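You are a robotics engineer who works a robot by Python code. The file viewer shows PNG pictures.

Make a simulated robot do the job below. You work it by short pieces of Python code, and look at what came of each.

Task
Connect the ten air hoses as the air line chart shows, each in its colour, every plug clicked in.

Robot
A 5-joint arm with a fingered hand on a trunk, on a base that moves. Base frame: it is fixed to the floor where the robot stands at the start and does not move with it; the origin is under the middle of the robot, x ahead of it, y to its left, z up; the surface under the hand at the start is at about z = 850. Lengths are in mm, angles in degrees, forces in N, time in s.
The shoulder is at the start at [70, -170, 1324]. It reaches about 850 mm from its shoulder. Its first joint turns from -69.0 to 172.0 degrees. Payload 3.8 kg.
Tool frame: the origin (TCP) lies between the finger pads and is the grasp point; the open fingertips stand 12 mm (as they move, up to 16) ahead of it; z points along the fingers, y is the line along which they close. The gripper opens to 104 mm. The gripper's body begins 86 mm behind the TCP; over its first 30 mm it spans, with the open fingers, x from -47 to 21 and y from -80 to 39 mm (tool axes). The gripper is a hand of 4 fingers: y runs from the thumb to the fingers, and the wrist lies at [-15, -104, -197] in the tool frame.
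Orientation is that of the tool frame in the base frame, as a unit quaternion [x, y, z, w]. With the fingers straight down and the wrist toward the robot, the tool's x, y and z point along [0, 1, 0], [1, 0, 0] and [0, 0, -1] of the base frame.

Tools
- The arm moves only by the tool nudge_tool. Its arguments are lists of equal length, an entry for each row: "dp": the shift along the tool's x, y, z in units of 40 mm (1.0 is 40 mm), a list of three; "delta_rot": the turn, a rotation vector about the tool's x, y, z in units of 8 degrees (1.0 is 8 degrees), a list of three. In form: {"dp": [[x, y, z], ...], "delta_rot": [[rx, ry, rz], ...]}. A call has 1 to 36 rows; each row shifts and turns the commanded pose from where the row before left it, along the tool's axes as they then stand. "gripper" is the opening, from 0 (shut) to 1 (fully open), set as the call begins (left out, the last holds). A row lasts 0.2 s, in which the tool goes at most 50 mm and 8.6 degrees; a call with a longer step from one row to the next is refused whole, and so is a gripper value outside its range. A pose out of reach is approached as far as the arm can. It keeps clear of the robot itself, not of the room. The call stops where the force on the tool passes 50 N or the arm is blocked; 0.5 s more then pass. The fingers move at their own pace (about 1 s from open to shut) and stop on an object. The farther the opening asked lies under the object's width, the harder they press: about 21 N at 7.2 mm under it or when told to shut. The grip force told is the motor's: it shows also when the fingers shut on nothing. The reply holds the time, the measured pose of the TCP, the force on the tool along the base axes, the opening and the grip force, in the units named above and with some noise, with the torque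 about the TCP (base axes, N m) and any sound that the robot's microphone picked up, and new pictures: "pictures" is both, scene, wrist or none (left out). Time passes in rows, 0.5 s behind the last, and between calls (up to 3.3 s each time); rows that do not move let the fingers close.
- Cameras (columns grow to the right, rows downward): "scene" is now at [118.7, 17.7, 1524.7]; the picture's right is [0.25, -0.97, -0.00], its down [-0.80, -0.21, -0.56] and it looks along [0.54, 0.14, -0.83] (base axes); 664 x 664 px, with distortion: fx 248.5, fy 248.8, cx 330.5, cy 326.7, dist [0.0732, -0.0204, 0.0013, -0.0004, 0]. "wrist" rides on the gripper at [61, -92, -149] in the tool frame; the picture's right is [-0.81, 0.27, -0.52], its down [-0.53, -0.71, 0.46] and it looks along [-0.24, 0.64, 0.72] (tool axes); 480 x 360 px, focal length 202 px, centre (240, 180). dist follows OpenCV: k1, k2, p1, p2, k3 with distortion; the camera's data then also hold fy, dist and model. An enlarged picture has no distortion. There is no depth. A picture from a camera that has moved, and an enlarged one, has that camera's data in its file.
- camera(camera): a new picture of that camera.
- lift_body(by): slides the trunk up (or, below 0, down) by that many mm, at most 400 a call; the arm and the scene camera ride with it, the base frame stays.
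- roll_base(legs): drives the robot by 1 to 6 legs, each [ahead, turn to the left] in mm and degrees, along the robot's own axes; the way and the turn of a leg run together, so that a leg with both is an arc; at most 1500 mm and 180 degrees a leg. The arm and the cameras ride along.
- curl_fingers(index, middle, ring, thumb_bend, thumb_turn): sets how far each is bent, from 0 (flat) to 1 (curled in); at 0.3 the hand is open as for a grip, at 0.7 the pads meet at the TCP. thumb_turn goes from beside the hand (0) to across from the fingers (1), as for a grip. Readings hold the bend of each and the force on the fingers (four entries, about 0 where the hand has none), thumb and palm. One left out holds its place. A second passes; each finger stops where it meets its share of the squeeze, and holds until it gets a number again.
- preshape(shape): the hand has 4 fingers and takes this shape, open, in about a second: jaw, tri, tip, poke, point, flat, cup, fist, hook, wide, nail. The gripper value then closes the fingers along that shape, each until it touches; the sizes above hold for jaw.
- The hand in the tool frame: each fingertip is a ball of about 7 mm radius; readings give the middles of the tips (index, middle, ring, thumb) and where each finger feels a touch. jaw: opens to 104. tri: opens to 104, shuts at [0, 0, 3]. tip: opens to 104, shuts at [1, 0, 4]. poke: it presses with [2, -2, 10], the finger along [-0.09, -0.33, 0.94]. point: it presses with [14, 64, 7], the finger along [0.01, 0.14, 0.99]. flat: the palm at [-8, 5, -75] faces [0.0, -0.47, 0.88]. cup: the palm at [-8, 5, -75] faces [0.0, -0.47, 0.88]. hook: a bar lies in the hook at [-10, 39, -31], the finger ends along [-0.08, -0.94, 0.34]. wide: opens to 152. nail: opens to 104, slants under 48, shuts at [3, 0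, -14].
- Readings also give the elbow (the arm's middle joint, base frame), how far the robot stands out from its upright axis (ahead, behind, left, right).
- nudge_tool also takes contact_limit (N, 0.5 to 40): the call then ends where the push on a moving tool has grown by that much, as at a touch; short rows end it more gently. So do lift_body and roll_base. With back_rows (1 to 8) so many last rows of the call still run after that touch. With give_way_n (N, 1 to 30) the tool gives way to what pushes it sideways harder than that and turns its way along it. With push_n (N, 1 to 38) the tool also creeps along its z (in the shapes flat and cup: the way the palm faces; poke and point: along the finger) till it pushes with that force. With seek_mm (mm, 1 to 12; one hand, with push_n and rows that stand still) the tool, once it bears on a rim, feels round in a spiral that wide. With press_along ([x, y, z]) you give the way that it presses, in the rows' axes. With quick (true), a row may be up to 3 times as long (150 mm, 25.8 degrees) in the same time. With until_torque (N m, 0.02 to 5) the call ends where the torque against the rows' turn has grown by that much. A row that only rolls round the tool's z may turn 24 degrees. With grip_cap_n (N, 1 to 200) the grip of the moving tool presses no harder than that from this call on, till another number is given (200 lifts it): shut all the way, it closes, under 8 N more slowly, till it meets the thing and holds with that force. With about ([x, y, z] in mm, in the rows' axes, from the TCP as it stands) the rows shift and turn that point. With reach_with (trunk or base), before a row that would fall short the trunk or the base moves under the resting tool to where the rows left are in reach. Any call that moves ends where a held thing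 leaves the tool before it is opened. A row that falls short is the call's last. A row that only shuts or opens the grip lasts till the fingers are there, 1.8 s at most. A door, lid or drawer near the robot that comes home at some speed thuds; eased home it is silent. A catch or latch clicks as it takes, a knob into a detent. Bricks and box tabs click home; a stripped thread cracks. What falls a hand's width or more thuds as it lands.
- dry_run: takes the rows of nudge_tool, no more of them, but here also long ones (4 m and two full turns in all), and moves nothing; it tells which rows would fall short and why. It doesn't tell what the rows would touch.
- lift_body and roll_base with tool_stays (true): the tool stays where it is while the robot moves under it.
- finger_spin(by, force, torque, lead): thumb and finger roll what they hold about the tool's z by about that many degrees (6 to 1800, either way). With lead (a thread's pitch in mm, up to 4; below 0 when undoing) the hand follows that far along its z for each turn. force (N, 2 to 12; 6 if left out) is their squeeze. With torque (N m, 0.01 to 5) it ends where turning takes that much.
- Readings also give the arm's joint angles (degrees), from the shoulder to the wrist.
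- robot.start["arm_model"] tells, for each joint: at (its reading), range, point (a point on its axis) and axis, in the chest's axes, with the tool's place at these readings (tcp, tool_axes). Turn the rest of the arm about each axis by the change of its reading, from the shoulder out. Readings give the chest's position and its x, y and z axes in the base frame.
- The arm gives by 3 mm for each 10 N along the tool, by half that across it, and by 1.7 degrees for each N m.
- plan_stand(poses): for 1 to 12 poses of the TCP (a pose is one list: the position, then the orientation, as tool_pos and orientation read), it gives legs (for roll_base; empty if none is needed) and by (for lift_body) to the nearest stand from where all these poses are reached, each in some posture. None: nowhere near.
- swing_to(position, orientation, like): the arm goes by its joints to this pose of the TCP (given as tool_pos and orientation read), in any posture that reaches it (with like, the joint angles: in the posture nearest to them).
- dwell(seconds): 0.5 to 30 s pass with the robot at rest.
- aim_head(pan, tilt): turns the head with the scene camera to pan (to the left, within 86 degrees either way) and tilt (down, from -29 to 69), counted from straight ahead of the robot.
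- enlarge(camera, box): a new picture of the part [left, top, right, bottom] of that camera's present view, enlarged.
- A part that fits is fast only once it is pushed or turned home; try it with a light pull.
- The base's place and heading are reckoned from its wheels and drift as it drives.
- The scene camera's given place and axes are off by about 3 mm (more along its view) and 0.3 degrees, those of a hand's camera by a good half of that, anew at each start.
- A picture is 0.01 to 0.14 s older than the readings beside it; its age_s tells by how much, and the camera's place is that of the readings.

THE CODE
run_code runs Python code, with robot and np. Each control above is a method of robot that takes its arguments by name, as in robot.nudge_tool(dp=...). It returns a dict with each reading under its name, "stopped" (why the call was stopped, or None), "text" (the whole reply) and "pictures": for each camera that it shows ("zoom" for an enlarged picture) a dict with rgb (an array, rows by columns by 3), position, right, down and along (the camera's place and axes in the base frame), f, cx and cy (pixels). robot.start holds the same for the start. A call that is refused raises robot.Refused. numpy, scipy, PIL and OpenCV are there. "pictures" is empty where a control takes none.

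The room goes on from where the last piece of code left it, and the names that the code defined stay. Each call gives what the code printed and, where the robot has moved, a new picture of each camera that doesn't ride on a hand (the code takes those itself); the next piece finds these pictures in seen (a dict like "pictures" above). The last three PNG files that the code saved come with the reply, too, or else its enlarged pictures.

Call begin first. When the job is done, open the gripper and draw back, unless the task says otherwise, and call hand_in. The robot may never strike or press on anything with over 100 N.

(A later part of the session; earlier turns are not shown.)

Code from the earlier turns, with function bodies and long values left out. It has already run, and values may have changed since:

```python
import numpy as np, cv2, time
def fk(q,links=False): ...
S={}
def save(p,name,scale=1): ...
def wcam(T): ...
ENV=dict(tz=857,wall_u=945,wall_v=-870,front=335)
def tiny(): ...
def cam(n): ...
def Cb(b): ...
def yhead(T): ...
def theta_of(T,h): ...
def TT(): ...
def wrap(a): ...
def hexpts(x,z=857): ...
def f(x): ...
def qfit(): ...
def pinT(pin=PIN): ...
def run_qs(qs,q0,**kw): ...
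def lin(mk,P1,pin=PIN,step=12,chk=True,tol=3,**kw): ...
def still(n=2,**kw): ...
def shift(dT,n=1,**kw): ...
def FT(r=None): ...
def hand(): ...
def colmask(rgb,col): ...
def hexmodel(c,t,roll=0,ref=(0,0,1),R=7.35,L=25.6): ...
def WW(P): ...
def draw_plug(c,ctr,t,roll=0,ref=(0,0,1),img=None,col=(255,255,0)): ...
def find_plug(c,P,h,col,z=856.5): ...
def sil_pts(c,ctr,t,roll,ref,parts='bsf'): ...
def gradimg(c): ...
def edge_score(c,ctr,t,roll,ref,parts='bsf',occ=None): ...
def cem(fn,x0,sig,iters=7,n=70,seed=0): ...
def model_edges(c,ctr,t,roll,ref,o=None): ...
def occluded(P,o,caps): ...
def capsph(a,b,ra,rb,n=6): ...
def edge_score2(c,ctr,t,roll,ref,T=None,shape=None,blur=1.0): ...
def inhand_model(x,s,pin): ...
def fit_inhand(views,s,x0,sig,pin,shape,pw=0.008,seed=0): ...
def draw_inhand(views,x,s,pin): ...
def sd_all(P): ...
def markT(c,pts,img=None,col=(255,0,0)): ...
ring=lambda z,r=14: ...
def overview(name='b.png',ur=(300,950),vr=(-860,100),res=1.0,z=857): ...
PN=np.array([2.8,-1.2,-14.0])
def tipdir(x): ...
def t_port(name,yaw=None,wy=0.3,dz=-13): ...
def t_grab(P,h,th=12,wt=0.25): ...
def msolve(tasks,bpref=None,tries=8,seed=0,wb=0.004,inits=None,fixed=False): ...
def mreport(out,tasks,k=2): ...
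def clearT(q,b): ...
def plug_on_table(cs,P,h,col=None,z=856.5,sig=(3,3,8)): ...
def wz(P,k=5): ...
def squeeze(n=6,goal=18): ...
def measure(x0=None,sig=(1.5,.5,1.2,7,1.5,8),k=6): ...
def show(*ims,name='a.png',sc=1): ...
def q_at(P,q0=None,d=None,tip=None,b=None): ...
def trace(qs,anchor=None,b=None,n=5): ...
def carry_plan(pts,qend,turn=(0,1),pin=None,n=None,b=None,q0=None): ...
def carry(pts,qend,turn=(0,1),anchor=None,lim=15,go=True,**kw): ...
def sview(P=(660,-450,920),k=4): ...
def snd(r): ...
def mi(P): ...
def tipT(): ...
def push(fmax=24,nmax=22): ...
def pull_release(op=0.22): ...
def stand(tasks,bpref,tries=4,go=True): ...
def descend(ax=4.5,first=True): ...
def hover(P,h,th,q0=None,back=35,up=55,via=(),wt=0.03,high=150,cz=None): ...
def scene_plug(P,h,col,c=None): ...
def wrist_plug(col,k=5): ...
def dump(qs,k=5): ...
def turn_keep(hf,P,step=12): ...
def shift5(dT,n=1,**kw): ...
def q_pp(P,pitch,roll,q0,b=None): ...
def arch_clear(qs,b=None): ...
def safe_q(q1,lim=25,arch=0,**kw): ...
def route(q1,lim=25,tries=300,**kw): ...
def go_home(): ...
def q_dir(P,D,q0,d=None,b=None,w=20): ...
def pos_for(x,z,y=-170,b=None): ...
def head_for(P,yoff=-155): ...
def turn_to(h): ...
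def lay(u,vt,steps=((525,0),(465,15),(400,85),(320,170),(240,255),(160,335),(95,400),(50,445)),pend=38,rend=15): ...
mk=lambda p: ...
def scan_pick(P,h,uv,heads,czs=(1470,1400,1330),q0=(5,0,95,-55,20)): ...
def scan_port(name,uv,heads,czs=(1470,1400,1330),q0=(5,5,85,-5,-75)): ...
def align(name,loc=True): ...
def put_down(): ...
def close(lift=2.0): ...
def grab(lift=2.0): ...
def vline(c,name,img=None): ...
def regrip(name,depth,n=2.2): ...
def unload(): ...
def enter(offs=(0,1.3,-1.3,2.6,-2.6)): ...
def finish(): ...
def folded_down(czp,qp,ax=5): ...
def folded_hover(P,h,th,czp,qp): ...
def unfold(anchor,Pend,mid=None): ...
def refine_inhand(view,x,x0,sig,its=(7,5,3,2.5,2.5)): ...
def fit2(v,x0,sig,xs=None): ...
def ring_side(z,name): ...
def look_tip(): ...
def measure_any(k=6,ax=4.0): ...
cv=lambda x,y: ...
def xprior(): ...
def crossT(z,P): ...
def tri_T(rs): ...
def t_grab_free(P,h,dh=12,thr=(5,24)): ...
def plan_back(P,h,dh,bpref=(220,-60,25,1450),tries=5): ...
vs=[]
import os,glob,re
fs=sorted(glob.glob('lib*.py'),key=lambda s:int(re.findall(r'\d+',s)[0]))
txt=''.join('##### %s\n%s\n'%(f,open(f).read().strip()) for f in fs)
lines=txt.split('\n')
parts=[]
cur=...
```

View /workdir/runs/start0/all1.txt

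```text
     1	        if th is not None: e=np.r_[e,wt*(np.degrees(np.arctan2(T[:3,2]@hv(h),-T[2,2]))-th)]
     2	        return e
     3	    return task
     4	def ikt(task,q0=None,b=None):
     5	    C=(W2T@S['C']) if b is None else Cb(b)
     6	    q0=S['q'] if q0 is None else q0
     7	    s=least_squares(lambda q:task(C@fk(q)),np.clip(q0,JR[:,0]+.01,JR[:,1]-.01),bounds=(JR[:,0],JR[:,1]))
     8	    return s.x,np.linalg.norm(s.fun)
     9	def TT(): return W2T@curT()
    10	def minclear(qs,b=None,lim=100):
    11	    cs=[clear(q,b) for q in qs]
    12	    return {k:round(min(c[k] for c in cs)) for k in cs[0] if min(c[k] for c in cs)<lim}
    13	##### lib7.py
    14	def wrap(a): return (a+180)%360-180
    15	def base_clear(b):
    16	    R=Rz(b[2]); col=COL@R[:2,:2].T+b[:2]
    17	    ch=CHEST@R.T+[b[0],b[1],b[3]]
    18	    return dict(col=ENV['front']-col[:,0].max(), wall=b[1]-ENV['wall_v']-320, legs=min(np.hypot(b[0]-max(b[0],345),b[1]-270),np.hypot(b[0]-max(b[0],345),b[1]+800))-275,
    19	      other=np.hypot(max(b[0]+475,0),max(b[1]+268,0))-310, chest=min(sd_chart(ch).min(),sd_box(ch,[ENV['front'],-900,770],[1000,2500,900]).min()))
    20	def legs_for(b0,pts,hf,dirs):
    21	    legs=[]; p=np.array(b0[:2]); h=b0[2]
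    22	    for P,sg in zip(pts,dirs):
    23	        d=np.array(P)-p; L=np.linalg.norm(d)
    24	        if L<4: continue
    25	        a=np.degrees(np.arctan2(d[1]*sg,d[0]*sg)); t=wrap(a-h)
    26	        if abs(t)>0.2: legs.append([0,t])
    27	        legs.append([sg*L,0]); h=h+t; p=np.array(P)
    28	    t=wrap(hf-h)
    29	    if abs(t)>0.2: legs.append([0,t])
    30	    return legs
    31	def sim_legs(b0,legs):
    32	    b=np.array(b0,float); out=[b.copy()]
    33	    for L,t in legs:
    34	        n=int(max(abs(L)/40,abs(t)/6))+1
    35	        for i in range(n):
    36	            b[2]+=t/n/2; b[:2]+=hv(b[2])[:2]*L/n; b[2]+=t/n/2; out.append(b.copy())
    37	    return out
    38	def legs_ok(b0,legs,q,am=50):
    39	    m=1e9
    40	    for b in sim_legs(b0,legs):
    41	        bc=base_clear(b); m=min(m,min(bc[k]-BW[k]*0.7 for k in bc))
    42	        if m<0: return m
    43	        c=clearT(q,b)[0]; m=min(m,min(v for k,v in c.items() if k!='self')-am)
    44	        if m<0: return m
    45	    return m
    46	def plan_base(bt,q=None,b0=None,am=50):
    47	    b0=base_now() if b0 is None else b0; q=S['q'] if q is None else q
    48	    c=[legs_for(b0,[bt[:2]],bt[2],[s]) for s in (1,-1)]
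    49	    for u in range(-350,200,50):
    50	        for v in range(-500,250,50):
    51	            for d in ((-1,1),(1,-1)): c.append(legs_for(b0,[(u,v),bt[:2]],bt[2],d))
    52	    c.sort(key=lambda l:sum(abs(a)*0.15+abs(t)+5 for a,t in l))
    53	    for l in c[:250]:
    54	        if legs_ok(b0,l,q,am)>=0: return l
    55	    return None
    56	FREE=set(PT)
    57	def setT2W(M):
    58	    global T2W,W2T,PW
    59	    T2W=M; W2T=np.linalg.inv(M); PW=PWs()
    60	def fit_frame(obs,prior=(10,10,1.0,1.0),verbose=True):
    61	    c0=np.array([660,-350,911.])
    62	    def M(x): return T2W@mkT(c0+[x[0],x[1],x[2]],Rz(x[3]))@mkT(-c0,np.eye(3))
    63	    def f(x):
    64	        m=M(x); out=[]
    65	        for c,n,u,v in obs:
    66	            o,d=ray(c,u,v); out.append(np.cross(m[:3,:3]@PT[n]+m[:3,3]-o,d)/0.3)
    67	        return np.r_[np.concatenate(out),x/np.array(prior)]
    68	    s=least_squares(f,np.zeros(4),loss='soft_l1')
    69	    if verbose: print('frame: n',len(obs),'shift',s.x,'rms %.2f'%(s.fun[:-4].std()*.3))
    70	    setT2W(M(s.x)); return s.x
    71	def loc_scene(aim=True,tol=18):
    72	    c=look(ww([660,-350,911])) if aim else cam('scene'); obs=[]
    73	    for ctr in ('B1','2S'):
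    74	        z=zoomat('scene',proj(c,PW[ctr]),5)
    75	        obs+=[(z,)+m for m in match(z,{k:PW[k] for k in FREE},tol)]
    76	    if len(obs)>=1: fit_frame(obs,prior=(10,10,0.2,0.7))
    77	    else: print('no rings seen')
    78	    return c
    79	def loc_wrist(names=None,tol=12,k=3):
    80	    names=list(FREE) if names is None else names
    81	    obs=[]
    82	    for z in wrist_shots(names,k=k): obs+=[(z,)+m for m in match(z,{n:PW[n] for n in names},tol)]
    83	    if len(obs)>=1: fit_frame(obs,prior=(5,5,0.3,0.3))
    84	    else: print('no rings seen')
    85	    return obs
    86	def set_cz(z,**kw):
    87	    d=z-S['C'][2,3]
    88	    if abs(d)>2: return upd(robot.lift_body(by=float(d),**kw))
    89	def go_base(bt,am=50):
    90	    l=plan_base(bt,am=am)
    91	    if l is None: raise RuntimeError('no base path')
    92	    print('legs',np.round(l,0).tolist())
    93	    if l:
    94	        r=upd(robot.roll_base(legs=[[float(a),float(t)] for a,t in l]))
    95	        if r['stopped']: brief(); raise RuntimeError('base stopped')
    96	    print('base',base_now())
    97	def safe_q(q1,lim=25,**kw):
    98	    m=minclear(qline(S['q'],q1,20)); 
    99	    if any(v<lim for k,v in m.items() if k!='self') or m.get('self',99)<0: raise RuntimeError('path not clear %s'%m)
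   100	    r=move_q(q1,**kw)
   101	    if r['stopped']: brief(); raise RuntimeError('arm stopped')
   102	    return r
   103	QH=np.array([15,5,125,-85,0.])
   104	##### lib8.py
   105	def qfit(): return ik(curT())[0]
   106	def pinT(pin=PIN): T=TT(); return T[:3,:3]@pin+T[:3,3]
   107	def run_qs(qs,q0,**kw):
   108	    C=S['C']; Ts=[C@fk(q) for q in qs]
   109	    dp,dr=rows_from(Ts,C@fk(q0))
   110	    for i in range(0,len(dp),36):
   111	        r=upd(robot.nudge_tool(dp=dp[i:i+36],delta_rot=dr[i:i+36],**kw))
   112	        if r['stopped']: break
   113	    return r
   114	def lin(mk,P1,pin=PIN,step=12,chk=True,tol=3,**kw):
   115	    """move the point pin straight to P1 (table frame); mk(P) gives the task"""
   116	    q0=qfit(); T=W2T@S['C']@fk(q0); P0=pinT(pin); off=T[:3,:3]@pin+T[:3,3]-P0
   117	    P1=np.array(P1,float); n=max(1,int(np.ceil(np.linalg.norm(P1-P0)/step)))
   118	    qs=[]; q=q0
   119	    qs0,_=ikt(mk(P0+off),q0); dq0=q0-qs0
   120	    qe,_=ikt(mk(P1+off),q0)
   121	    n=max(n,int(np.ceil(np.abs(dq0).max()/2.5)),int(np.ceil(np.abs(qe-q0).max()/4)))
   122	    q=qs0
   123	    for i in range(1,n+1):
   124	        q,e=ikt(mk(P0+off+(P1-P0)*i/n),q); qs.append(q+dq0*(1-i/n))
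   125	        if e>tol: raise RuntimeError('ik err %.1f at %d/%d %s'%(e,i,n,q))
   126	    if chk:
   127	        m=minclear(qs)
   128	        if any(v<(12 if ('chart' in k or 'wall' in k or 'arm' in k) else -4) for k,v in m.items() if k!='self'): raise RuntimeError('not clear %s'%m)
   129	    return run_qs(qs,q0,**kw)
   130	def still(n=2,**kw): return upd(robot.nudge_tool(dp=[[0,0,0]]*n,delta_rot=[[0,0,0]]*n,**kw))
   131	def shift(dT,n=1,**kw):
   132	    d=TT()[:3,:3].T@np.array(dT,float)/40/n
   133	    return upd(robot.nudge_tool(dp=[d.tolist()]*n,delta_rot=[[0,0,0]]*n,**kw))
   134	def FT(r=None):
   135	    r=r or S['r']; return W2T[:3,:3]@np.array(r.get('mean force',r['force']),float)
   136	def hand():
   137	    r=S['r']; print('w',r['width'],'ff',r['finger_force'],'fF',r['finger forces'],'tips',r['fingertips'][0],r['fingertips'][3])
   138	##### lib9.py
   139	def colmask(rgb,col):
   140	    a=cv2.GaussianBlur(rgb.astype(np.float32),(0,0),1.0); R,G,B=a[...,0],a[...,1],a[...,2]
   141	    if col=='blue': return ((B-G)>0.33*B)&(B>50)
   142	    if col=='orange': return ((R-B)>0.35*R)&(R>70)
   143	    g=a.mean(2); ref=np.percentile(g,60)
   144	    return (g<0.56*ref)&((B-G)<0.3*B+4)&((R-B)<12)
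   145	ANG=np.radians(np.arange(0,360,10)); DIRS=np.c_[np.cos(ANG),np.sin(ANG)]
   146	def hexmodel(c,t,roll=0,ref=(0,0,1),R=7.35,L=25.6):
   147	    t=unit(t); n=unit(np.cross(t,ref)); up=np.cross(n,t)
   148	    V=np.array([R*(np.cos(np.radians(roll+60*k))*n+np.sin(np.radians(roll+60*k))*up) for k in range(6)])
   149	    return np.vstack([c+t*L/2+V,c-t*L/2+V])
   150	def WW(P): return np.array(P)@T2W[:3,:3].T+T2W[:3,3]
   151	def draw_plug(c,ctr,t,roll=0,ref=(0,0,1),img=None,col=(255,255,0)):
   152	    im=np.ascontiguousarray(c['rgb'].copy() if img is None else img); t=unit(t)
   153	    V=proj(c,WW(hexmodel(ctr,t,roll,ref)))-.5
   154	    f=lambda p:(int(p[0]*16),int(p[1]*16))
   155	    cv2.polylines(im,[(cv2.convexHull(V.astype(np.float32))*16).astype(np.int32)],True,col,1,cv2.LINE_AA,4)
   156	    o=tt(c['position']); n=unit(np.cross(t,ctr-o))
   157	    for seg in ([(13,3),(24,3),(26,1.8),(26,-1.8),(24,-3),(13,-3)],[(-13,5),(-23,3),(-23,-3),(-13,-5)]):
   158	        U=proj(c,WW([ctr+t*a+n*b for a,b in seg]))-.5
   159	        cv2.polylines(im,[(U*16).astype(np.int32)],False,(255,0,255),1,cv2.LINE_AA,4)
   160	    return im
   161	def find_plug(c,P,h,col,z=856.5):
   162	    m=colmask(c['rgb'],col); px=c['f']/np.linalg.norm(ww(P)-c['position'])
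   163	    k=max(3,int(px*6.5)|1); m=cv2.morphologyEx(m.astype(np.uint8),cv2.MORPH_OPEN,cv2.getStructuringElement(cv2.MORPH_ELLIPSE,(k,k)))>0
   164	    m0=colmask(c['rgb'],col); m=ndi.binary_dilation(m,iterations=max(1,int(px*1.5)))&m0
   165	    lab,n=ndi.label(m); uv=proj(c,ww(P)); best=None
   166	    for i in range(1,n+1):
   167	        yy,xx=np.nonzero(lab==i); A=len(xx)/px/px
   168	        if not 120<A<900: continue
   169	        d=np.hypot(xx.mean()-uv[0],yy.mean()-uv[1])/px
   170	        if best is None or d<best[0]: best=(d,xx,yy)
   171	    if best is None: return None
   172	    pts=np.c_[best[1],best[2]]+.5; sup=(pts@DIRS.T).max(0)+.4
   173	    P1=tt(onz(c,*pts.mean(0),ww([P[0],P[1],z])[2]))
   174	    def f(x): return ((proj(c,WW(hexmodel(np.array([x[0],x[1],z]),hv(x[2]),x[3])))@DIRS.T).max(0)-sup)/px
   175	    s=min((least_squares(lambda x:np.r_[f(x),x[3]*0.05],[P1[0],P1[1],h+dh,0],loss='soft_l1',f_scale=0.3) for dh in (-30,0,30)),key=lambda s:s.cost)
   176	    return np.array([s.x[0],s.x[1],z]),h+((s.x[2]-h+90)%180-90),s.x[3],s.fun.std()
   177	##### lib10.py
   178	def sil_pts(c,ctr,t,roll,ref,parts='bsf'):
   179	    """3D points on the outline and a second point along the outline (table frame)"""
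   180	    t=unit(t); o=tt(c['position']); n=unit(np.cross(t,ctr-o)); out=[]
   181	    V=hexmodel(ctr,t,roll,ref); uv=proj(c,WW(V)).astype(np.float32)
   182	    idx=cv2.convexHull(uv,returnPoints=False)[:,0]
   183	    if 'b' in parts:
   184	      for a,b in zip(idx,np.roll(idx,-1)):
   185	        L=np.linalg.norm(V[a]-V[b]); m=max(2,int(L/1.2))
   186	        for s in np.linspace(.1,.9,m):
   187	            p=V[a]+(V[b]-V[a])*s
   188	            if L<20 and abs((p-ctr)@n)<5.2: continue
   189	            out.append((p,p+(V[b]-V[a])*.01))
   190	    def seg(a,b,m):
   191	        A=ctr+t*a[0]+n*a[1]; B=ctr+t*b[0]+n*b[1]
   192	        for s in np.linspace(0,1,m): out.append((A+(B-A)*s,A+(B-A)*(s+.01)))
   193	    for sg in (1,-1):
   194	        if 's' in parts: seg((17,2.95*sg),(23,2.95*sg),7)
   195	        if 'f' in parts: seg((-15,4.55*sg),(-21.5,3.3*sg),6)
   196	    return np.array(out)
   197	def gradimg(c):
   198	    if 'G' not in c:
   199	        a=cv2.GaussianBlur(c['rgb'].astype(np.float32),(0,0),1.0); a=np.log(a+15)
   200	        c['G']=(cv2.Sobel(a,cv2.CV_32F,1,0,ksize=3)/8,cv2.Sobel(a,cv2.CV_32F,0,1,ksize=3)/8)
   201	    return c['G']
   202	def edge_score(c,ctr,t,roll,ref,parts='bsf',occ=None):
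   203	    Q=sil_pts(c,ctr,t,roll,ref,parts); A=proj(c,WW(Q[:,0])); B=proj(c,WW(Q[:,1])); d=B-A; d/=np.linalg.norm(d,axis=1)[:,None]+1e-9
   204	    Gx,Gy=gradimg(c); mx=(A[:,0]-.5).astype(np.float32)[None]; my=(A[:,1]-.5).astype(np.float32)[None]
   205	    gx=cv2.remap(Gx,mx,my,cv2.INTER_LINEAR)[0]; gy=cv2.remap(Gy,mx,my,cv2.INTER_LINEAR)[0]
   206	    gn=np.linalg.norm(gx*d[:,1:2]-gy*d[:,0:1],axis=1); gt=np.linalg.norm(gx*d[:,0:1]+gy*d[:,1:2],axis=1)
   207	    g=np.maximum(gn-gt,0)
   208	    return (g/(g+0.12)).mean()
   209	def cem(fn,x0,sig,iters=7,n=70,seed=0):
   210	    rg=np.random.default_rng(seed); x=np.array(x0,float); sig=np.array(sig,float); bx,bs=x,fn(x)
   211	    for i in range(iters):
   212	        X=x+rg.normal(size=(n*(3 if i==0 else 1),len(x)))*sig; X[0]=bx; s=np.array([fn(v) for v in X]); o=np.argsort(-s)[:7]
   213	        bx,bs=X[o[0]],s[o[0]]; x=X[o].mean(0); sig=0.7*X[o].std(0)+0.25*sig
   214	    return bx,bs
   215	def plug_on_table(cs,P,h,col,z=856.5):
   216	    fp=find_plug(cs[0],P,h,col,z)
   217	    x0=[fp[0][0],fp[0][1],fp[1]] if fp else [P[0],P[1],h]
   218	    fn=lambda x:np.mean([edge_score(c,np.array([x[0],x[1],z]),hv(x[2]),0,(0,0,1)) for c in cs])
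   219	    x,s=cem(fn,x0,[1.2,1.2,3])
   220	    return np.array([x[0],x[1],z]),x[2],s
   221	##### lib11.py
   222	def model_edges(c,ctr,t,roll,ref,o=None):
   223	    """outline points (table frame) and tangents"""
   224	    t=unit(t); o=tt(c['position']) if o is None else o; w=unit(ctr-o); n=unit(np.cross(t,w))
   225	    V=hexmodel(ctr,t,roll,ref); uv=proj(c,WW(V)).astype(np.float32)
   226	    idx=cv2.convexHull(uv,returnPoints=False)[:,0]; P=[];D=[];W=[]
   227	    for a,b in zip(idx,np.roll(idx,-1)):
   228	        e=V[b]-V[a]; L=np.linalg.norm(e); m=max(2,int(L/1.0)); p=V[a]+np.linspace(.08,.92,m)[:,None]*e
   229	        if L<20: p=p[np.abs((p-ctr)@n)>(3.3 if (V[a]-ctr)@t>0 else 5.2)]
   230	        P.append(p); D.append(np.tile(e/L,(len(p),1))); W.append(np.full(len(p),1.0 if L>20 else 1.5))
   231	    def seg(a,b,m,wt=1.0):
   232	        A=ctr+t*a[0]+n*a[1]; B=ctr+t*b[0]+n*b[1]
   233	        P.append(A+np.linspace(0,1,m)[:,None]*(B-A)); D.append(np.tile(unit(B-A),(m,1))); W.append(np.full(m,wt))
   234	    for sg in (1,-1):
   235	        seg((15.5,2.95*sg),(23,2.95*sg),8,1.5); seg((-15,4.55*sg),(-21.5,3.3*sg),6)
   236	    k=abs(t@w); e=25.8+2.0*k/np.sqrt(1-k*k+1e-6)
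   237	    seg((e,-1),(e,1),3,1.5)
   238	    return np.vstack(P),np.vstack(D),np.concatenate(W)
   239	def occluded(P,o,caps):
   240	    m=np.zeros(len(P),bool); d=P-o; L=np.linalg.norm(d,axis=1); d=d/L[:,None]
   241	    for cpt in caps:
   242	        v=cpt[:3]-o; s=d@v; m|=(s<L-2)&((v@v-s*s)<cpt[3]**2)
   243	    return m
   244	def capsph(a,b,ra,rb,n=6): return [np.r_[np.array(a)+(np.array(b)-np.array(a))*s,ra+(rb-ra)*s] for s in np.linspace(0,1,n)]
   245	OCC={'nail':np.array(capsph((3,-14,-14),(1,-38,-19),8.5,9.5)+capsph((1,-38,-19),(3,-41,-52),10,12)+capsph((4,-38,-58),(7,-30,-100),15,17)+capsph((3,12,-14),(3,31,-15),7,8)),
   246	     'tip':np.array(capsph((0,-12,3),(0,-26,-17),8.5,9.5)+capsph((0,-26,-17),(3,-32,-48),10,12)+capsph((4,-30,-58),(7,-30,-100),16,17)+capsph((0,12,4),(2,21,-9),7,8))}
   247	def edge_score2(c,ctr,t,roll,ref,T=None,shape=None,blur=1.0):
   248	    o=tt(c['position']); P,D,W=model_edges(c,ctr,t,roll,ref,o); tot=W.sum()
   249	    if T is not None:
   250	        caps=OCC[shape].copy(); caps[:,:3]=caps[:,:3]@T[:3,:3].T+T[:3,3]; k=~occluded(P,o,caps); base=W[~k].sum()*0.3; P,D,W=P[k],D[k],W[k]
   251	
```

View /workdir/runs/start0/all2.txt

```text
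     1	    else: base=0
     2	    if len(P)<3: return 0.2
     3	    A=proj(c,WW(P)); B=proj(c,WW(P+D*.1)); d=B-A; d/=np.linalg.norm(d,axis=1)[:,None]+1e-9
     4	    key='G%.1f'%blur
     5	    if key not in c:
     6	        a=np.log(cv2.GaussianBlur(c['rgb'].astype(np.float32),(0,0),blur)+15)
     7	        c[key]=(cv2.Sobel(a,cv2.CV_32F,1,0,ksize=3)/8*blur**.7,cv2.Sobel(a,cv2.CV_32F,0,1,ksize=3)/8*blur**.7)
     8	    Gx,Gy=c[key]; mx=(A[:,0]-.5).astype(np.float32)[None]; my=(A[:,1]-.5).astype(np.float32)[None]
     9	    gx=cv2.remap(Gx,mx,my,cv2.INTER_LINEAR)[0]; gy=cv2.remap(Gy,mx,my,cv2.INTER_LINEAR)[0]
    10	    gn=np.linalg.norm(gx*d[:,1:2]-gy*d[:,0:1],axis=1); gt=np.linalg.norm(gx*d[:,0:1]+gy*d[:,1:2],axis=1)
    11	    g=np.maximum(gn-gt,0)
    12	    return ((W*g/(g+0.12)).sum()+base)/tot
    13	def inhand_model(x,s,pin):
    14	    d=dvec(s,x[3]); n=np.array([-s*np.sin(np.radians(x[3])),0,np.cos(np.radians(x[3]))])
    15	    d2=unit(d+np.tan(np.radians(x[4]))*np.array([0,1,0]))
    16	    return pin+d2*x[0]+np.array([0,x[1],0])+n*x[2],d2,-n
    17	def fit_inhand(views,s,x0,sig,pin,shape,pw=0.008,seed=0):
    18	    x0=np.array(x0,float); sig=np.array(sig,float)
    19	    def mkfn(bl):
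    20	        def fn(x):
    21	            c,d,ref=inhand_model(x,s,pin)
    22	            v=np.mean([edge_score2(z,T[:3,:3]@c+T[:3,3],T[:3,:3]@d,x[5],T[:3,:3]@ref,T,shape,bl) for z,T in views])
    23	            return v-pw*(((x-x0)/sig)**2).sum()/2
    24	        return fn
    25	    x,_=cem(mkfn(4.0),x0,sig,iters=6,n=100,seed=seed)
    26	    return cem(mkfn(1.3),x,np.minimum(sig,[.5,.4,.5,2,1.5,8]),iters=8,n=80,seed=seed)
    27	def draw_inhand(views,x,s,pin):
    28	    c,d,ref=inhand_model(x,s,pin)
    29	    return [draw_plug(z,T[:3,:3]@c+T[:3,3],T[:3,:3]@d,x[5],T[:3,:3]@ref) for z,T in views]
    30	##### lib12.py
    31	HS_COMMON=[[13,29,-83,11],[7,-30,-90,17],[-11,33,-30,9],[-10,19,-28,8],[-10,5,-28,8],[-28,33,-35,9],[-27,19,-34,8],[-27,4,-33,8.5],[-29,32,-60,9],[-29,29,-80,12],[-25,5,-88,20],[3,5,-95,20],[-13,-25,-105,33],[-14,-55,-130,37],[-15,-80,-165,40],[63,-98,-157,17],[35,-100,-160,12]]
    32	HSS={'tip':np.array(HS_COMMON+[[0,14,4,7],[0,22,-8,8],[3,27,-22,8],[6,30,-35,9],[10,30,-60,9],[0,-14,3,8],[0,-28,-16,10],[3,-33,-40,12],[5,-31,-65,17]],float),
    33	 'nail':np.array(HS_COMMON+[[3,14,-13,7],[3,30,-14,8],[5,40,-25,8],[7,47,-36,9],[10,38,-60,9],[3,-14,-13,8],[2,-26,-15,8],[1,-38,-19,9.5],[2,-40,-35,10],[3,-41,-52,12.5],[5,-36,-72,16]],float)}
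    34	HS=HSS['nail']
    35	def sd_all(P):
    36	    blk=np.minimum.reduce([sd_box(P,[614,-378,850],[704,-166,903]),sd_box(P,[614,-660,850],[704,-434,903]),sd_box(P,[700,-662,850],[760,-430,900]),sd_box(P,[622,-118,850],[690,-15,903]),sd_box(P,[622,25,850],[690,72,903]),sd_box(P,[600,-680,850],[750,90,861]),sd_box(P,[649,-78,850],[671,-55,921])])
    37	    Q=np.array(list(PT.values())); top=np.array([947. if k in PLUGGED else 911. for k in PT])
    38	    dxy=np.linalg.norm(P[:,None,:2]-Q[None,:,:2],axis=2)-np.array([7.5 if k in PLUGGED else 9 for k in PT]); dz=P[:,2:3]-top
    39	    pl=(np.hypot(np.maximum(dxy,0),np.maximum(dz,0))+np.minimum(np.maximum(dxy,dz),0)).min(1)
    40	    return dict(table=sd_box(P,[ENV['front'],-900,770],[1000,2500,ENV['tz']]),blocks=np.minimum(blk,pl),chart=sd_chart(P),wall=np.minimum(ENV['wall_u']-P[:,0],P[:,1]-ENV['wall_v']))
    41	##### lib13.py
    42	PN=np.array([2.8,-1.2,-14.0])
    43	XN=np.array([4.0,-1.0,4.8,11,0,0])
    44	def tipdir(x):
    45	    c,d,ref=inhand_model(x,1,PN); return c+26*d,d
    46	TIPN,DN=tipdir(XN)
    47	def t_port(name,yaw=None,wy=0.3,dz=-13): return t_ins(PT[name]+[0,0,dz],DN,pin=TIPN,yaw=yaw,wy=wy)
    48	def t_grab(P,h,th=12,wt=0.25): return t_pick(np.array([P[0],P[1],858.5]),h,1,th,wt=wt,pin=PN)
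    49	QLO=np.array([-55,-18,14,-110,-166]); QHI=np.array([150,100,136,108,166])
    50	WANT={'arm-table':40,'arm-blocks':40,'arm-chart':45,'arm-wall':50,'hand-table':-2,'hand-blocks':4,'hand-chart':30,'hand-wall':20,'self':10}
    51	def msolve(tasks,bpref=None,tries=8,seed=0,wb=0.004,inits=None,fixed=False):
    52	    rg=np.random.default_rng(seed); bpref=base_now() if bpref is None else np.array(bpref,float); n=len(tasks); out=[]
    53	    blo=np.array([-200,-520,-100.]); bhi=np.array([330,200,120.])
    54	    if fixed: blo=bpref[:3]-.02; bhi=bpref[:3]+.02
    55	    lo=np.r_[blo,np.tile(np.r_[1130,JR[:,0]],n)]; hi=np.r_[bhi,np.tile(np.r_[1480,JR[:,1]],n)]
    56	    def one(task,b,q):
    57	        c,T=clearT(q,b); bc=base_clear(b)
    58	        return np.r_[task(T)*3,[max(0,WANT[k]-c[k])*.4 for k in WANT],[max(0,BW[k]-bc[k])*.5 for k in BW],np.maximum(0,QLO-q),np.maximum(0,q-QHI),(b[3]-bpref[3])*.002]
    59	    def f(x): return np.r_[np.concatenate([one(t,np.r_[x[:3],x[3+6*i]],x[4+6*i:9+6*i]) for i,t in enumerate(tasks)]),(x[:3]-bpref[:3])*wb*np.array([1,1,4])]
    60	    for it in range(tries):
    61	        b=bpref[:3].copy() if (it<2 or fixed) else np.clip(bpref[:3]+rg.normal(size=3)*[100,150,30],blo+1,bhi-1); x=list(b)
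    62	        for t in tasks:
    63	            cand=[]
    64	            for k in range(5):
    65	                q0=np.array([rg.uniform(-20,70),rg.uniform(-10,40),rg.uniform(20,120),rg.uniform(-110,0),rg.uniform(-165,165)]); cz=rg.uniform(1250,1470)
    66	                q,e=ikt(t,q0,np.r_[b,cz]); cand.append((np.sum(one(t,np.r_[b,cz],q)**2),cz,q))
    67	            e,cz,q=min(cand,key=lambda c:c[0]); x+= [cz]+list(q)
    68	        s=least_squares(f,np.clip(x,lo+.005,hi-.005),bounds=(lo,hi),x_scale=np.r_[8,8,1,np.tile([8,1,1,1,1,1],n)],max_nfev=50)
    69	        out.append((s.cost,s.x[:3],[(s.x[3+6*i],s.x[4+6*i:9+6*i]) for i in range(n)]))
    70	    out.sort(key=lambda o:o[0]); return out
    71	def mreport(out,tasks,k=2):
    72	    last=None; cnt=0
    73	    for cst,b,L in out:
    74	        key=np.concatenate([q for _,q in L])
    75	        if last is not None and np.abs(key-last).max()<8: continue
    76	        last=key; cnt+=1
    77	        for t,(cz,q) in zip(tasks,L): report((cst,np.r_[b,cz],q),t)
    78	        print()
    79	        if cnt>=k: break
    80	##### lib14.py
    81	def clearT(q,b):
    82	    A,H,T=body_pts(q,Cb(b)); out={}
    83	    B=np.vstack([A,H]); n=len(A)
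    84	    for k,v in sd_all(B[:,:3]).items():
    85	        v=v-B[:,3]; out['arm-'+k]=float(v[:n].min()); out['hand-'+k]=float(v[n:].min())
    86	    M=np.linalg.inv(Cb(b)); L=B[4:,:3]@M[:3,:3].T+M[:3,3]
    87	    out['self']=float((np.minimum(sd_box(L,[-20,-100,-230],[180,100,60]),sd_box(L,[-250,-125,-1300],[-30,125,0]))-B[4:,3]).min())
    88	    return out,T
    89	def safe_q(q1,lim=25,**kw):
    90	    m=minclear(qline(S['q'],q1,20))
    91	    if any(v<lim for k,v in m.items() if k!='self') or m.get('self',99)<-25: raise RuntimeError('path not clear %s'%m)
    92	    r=move_q(q1,**kw)
    93	    if r['stopped']: brief(); raise RuntimeError('arm stopped')
    94	    return r
    95	##### lib15.py
    96	def plug_on_table(cs,P,h,col=None,z=856.5,sig=(3,3,8)):
    97	    x0=[P[0],P[1],h]
    98	    if col:
    99	        fp=find_plug(cs[0],np.array([P[0],P[1],z]),h,col,z)
   100	        if fp and np.linalg.norm(fp[0][:2]-np.array(P[:2]))<25: x0=[fp[0][0],fp[0][1],fp[1]]; sig=(1.2,1.2,5)
   101	    mk=lambda bl:(lambda x:np.mean([edge_score2(c,np.array([x[0],x[1],z]),hv(x[2]),0,(0,0,1),blur=bl) for c in cs]))
   102	    x,s=cem(mk(3.0),x0,sig,iters=5,n=70); x,s=cem(mk(1.2),x,[.4,.4,1.5],iters=5,n=50)
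   103	    return np.array([x[0],x[1],z]),x[2],s
   104	def wz(P,k=5): return zoomat('wrist',proj(wcam(curT()),ww(P)),k)
   105	def scene_plug(P,h,col,c=None):
   106	    c=c or cam('scene'); P=np.array([P[0],P[1],856.5]); z=zoomat('scene',proj(c,ww(P)),12)
   107	    Pp,h,s=plug_on_table([z],P,h,col); print('scene plug',Pp,round(h,1),round(s,2))
   108	    return Pp,h,draw_plug(z,Pp,hv(h))
   109	G={}
   110	def hover(P,h,th,q0=None,back=35,up=55,via=(),wt=0.03):
   111	    G.update(P=np.array(P,float),h=h,th=th)
   112	    q,e=ikt(t_pick(np.array([P[0],P[1],858+up])-hv(h)*back,h,1,th,wt=wt,pin=PN),q0)
   113	    print('hover q',q,'err %.1f'%e)
   114	    if e>12: raise RuntimeError('hover out of reach')
   115	    for v in via: safe_q(v)
   116	    safe_q(q,lim=12); still(2,gripper=0.25)
   117	def wrist_plug(col,k=5):
   118	    z=wz(G['P'],k); Pp,h,s=plug_on_table([z],G['P'],G['h'],col); print('wrist plug',Pp,round(h,1),round(s,2),'moved',Pp-G['P'])
   119	    G.update(P=Pp,h=h); return draw_plug(z,Pp,hv(h))
   120	def descend(ax=4.0,tilt=0):
   121	    P,h=G['P'],G['h']; Pg=P-hv(h)*ax; G['Pg']=Pg
   122	    mk=lambda p:t_pick(p,h,1,G['th'],wt=0.03,pin=PN); G['mk']=mk
   123	    lin(mk,Pg+[0,0,28],pin=PN,tol=4); lin(mk,Pg+[0,0,9],pin=PN,step=6,tol=4,contact_limit=5)
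   124	    if S['r']['stopped']: brief(); raise RuntimeError('early touch')
   125	    print('above',pinT(PN)-Pg,'theta %.1f'%np.degrees(np.arctan2(TT()[:3,2]@hv(h),-TT()[2,2])),'y',TT()[:3,1],'want',hv(h-90))
   126	    lin(mk,Pg+[0,0,-4],pin=PN,step=1.2,contact_limit=2.5,chk=False,tol=4)
   127	    dn=TT()[:3,:3].T@[0,0,-1.]; r=still(4,push_n=3.5,press_along=dn.tolist())
   128	    print('down',pinT(PN)-Pg,FT(),r['finger forces'],r.get('touch'))
   129	def close():
   130	    dn=TT()[:3,:3].T@[0,0,-1.]
   131	    r=still(10,push_n=3.5,press_along=dn.tolist(),gripper=0.0,grip_cap_n=6); hand()
   132	    T=TT(); G['c0']=np.linalg.inv(T)[:3]@np.r_[G['P'],1]; G['d0']=T[:3,:3].T@hv(G['h'])
   133	    r=lin(G['mk'],pinT(PN)+[0,0,14],pin=PN,step=5,chk=False,tol=4); hand()
   134	    if r['stopped']: brief(); raise RuntimeError('lift stopped')
   135	def squeeze(n=6,goal=18):
   136	    for i in range(n):
   137	        r=still(5,gripper=0.0,grip_cap_n=200); print('  sq',r['width'],r['finger_force'],r.get('touch'))
   138	        if r['finger_force']>goal or r['stopped']: break
   139	def measure(x0=None,sig=(1.5,.5,1.2,7,1.5,8),k=6):
   140	    x0=XN if x0 is None else x0
   141	    z=wz(pinT(PN+dvec(1,10)*10+[0,0,5]),k); v=(z,TT()); x,s=fit_inhand([v],1,x0,sig,PN,'nail'); G['x']=x; G['tip'],G['d']=tipdir(x)
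   142	    print('inhand',x,'score %.2f'%s,'tip',G['tip']); G['v']=v
   143	    return draw_inhand([v],x,1,PN)[0]
   144	def show(*ims,name='a.png',sc=1):
   145	    ims=[i['rgb'] if isinstance(i,dict) else i for i in ims]
   146	    ims=[cv2.resize(i,(int(i.shape[1]*360/i.shape[0]),360),interpolation=cv2.INTER_AREA) for i in ims]
   147	    save(np.hstack(ims),name,sc)
   148	##### lib16.py
   149	def hover(P,h,th,q0=None,back=35,up=55,via=(),wt=0.03,high=150,cz=None):
   150	    G.update(P=np.array([P[0],P[1],856.5],float),h=h,th=th)
   151	    mk=lambda p:t_pick(p,h,1,th,wt=wt,pin=PN)
   152	    Ph=np.array([P[0],P[1],858.])-hv(h)*back
   153	    for v in via: safe_q(v)
   154	    if high:
   155	        q,e=ikt(mk(Ph+[0,0,high]),q0); print('high q',q,'err %.1f'%e); safe_q(q,lim=20,gripper=0.25)
   156	    if cz is not None:
   157	        if pinT(PN)[2]-(S['C'][2,3]-cz)<858+up-3: raise RuntimeError('trunk would go too low')
   158	        set_cz(cz)
   159	    q,e=ikt(mk(Ph+[0,0,up])); print('hover q',q,'err %.1f'%e)
   160	    if e>15: raise RuntimeError('hover out of reach')
   161	    safe_q(q,lim=12); still(2,gripper=0.25)
   162	##### lib17.py
   163	def q_at(P,q0=None,d=None,tip=None,b=None):
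   164	    return ikt(t_ins(np.array(P,float),G['d'] if d is None else d,pin=G['tip'] if tip is None else tip),q0,b)
   165	def trace(qs,anchor=None,b=None,n=5):
   166	    b=base_now() if b is None else b
   167	    for a,c in zip(qs,qs[1:]):
   168	        L=qline(np.array(a,float),np.array(c,float),n); Ts=[Cb(b)@fk(q) for q in L]
   169	        R=[T[:3,:3]@(G['tip']-49*G['d'])+T[:3,3] for T in Ts]
   170	        print(' '.join('(%d,%d,%d)'%tuple(p) for p in R),'| maxdist',None if anchor is None else round(max(np.linalg.norm(p-PT[anchor]-[0,0,37]) for p in R)),minclear(qline(np.array(a,float),np.array(c,float),15),b))
   171	##### lib18.py
   172	def carry_plan(pts,qend,turn=(0,1),pin=None,n=None,b=None,q0=None):
   173	    """pin point follows the polyline pts (from where it is, to where qend puts it); wrist turns between fractions turn"""
   174	    pin=PN if pin is None else pin; C=Cb(base_now() if b is None else b); q0=qfit() if q0 is None else q0
   175	    pos=lambda q:(lambda T:T[:3,:3]@pin+T[:3,3])(C@fk(q))
   176	    L=np.array([pos(q0)]+[np.array(p,float) for p in pts]+[pos(qend)]); s=np.r_[0,np.cumsum(np.linalg.norm(np.diff(L,axis=0),axis=1))]
   177	    pit=lambda q:q[0]+q[2]+q[3]
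   178	    n=n or int(max(s[-1]/18,abs(qend[4]-q0[4])/4/(turn[1]-turn[0]),abs(pit(qend)-pit(q0))/4/(turn[1]-turn[0]),4))+1
   179	    qs=[]; q=q0; em=0
   180	    for i in range(1,n+1):
   181	        f=i/n; P=np.array([np.interp(f*s[-1],s,L[:,k]) for k in range(3)]); g=np.clip((f-turn[0])/(turn[1]-turn[0]),0,1)
   182	        a=pit(q0)+(pit(qend)-pit(q0))*g; ro=q0[4]+(qend[4]-q0[4])*g
   183	        lo=JR[:,0]+[1,1,16,2,1]; hi=JR[:,1]-2
   184	        r=least_squares(lambda x:np.r_[pos(x)-P,.7*(pit(x)-a),3*(x[4]-ro)],np.clip(q,lo+.01,hi-.01),bounds=(lo,hi)); q=r.x; qs.append(q); em=max(em,np.linalg.norm(r.fun[:3]))
   185	    qs[-1]=np.array(qend,float)
   186	    out=[]; prev=q0
   187	    for q in qs:
   188	        A,B=fk(prev),fk(q); m=int(max(np.linalg.norm(A[:3,3]-B[:3,3])/28,np.degrees(Rot.from_matrix(A[:3,:3].T@B[:3,:3]).magnitude())/6.5))+1
   189	        out+=[prev+(q-prev)*(k+1)/m for k in range(m)]; prev=q
   190	    return out,q0,em
   191	def carry(pts,qend,turn=(0,1),anchor=None,lim=15,go=True,**kw):
   192	    qs,q0,em=carry_plan(pts,qend,turn); m=minclear(qs); C=Cb(base_now())
   193	    ad=0 if anchor is None else max(np.linalg.norm((C@fk(q))[:3]@np.r_[PN-20*DN,1]-PT[anchor]-[0,0,37]) for q in qs)
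   194	    print('carry rows',len(qs),'poserr %.0f'%em,'anchor %.0f'%ad,m)
   195	    if any(v<lim for k,v in m.items() if k!='self') or m.get('self',99)<-25 or ad>max(365,0 if anchor is None else np.linalg.norm(pinT(PN-20*DN)-PT[anchor]-[0,0,37])+4) or em>40: raise RuntimeError('carry not ok')
   196	    if go:
   197	        r=run_qs(qs,q0,**kw)
   198	        if r['stopped']: brief(); raise RuntimeError('carry stopped')
   199	def sview(P=(660,-450,920),k=4): 
   200	    c=cam('scene'); return zoomat('scene',proj(c,ww(P)),k)
   201	##### lib19.py
   202	
```

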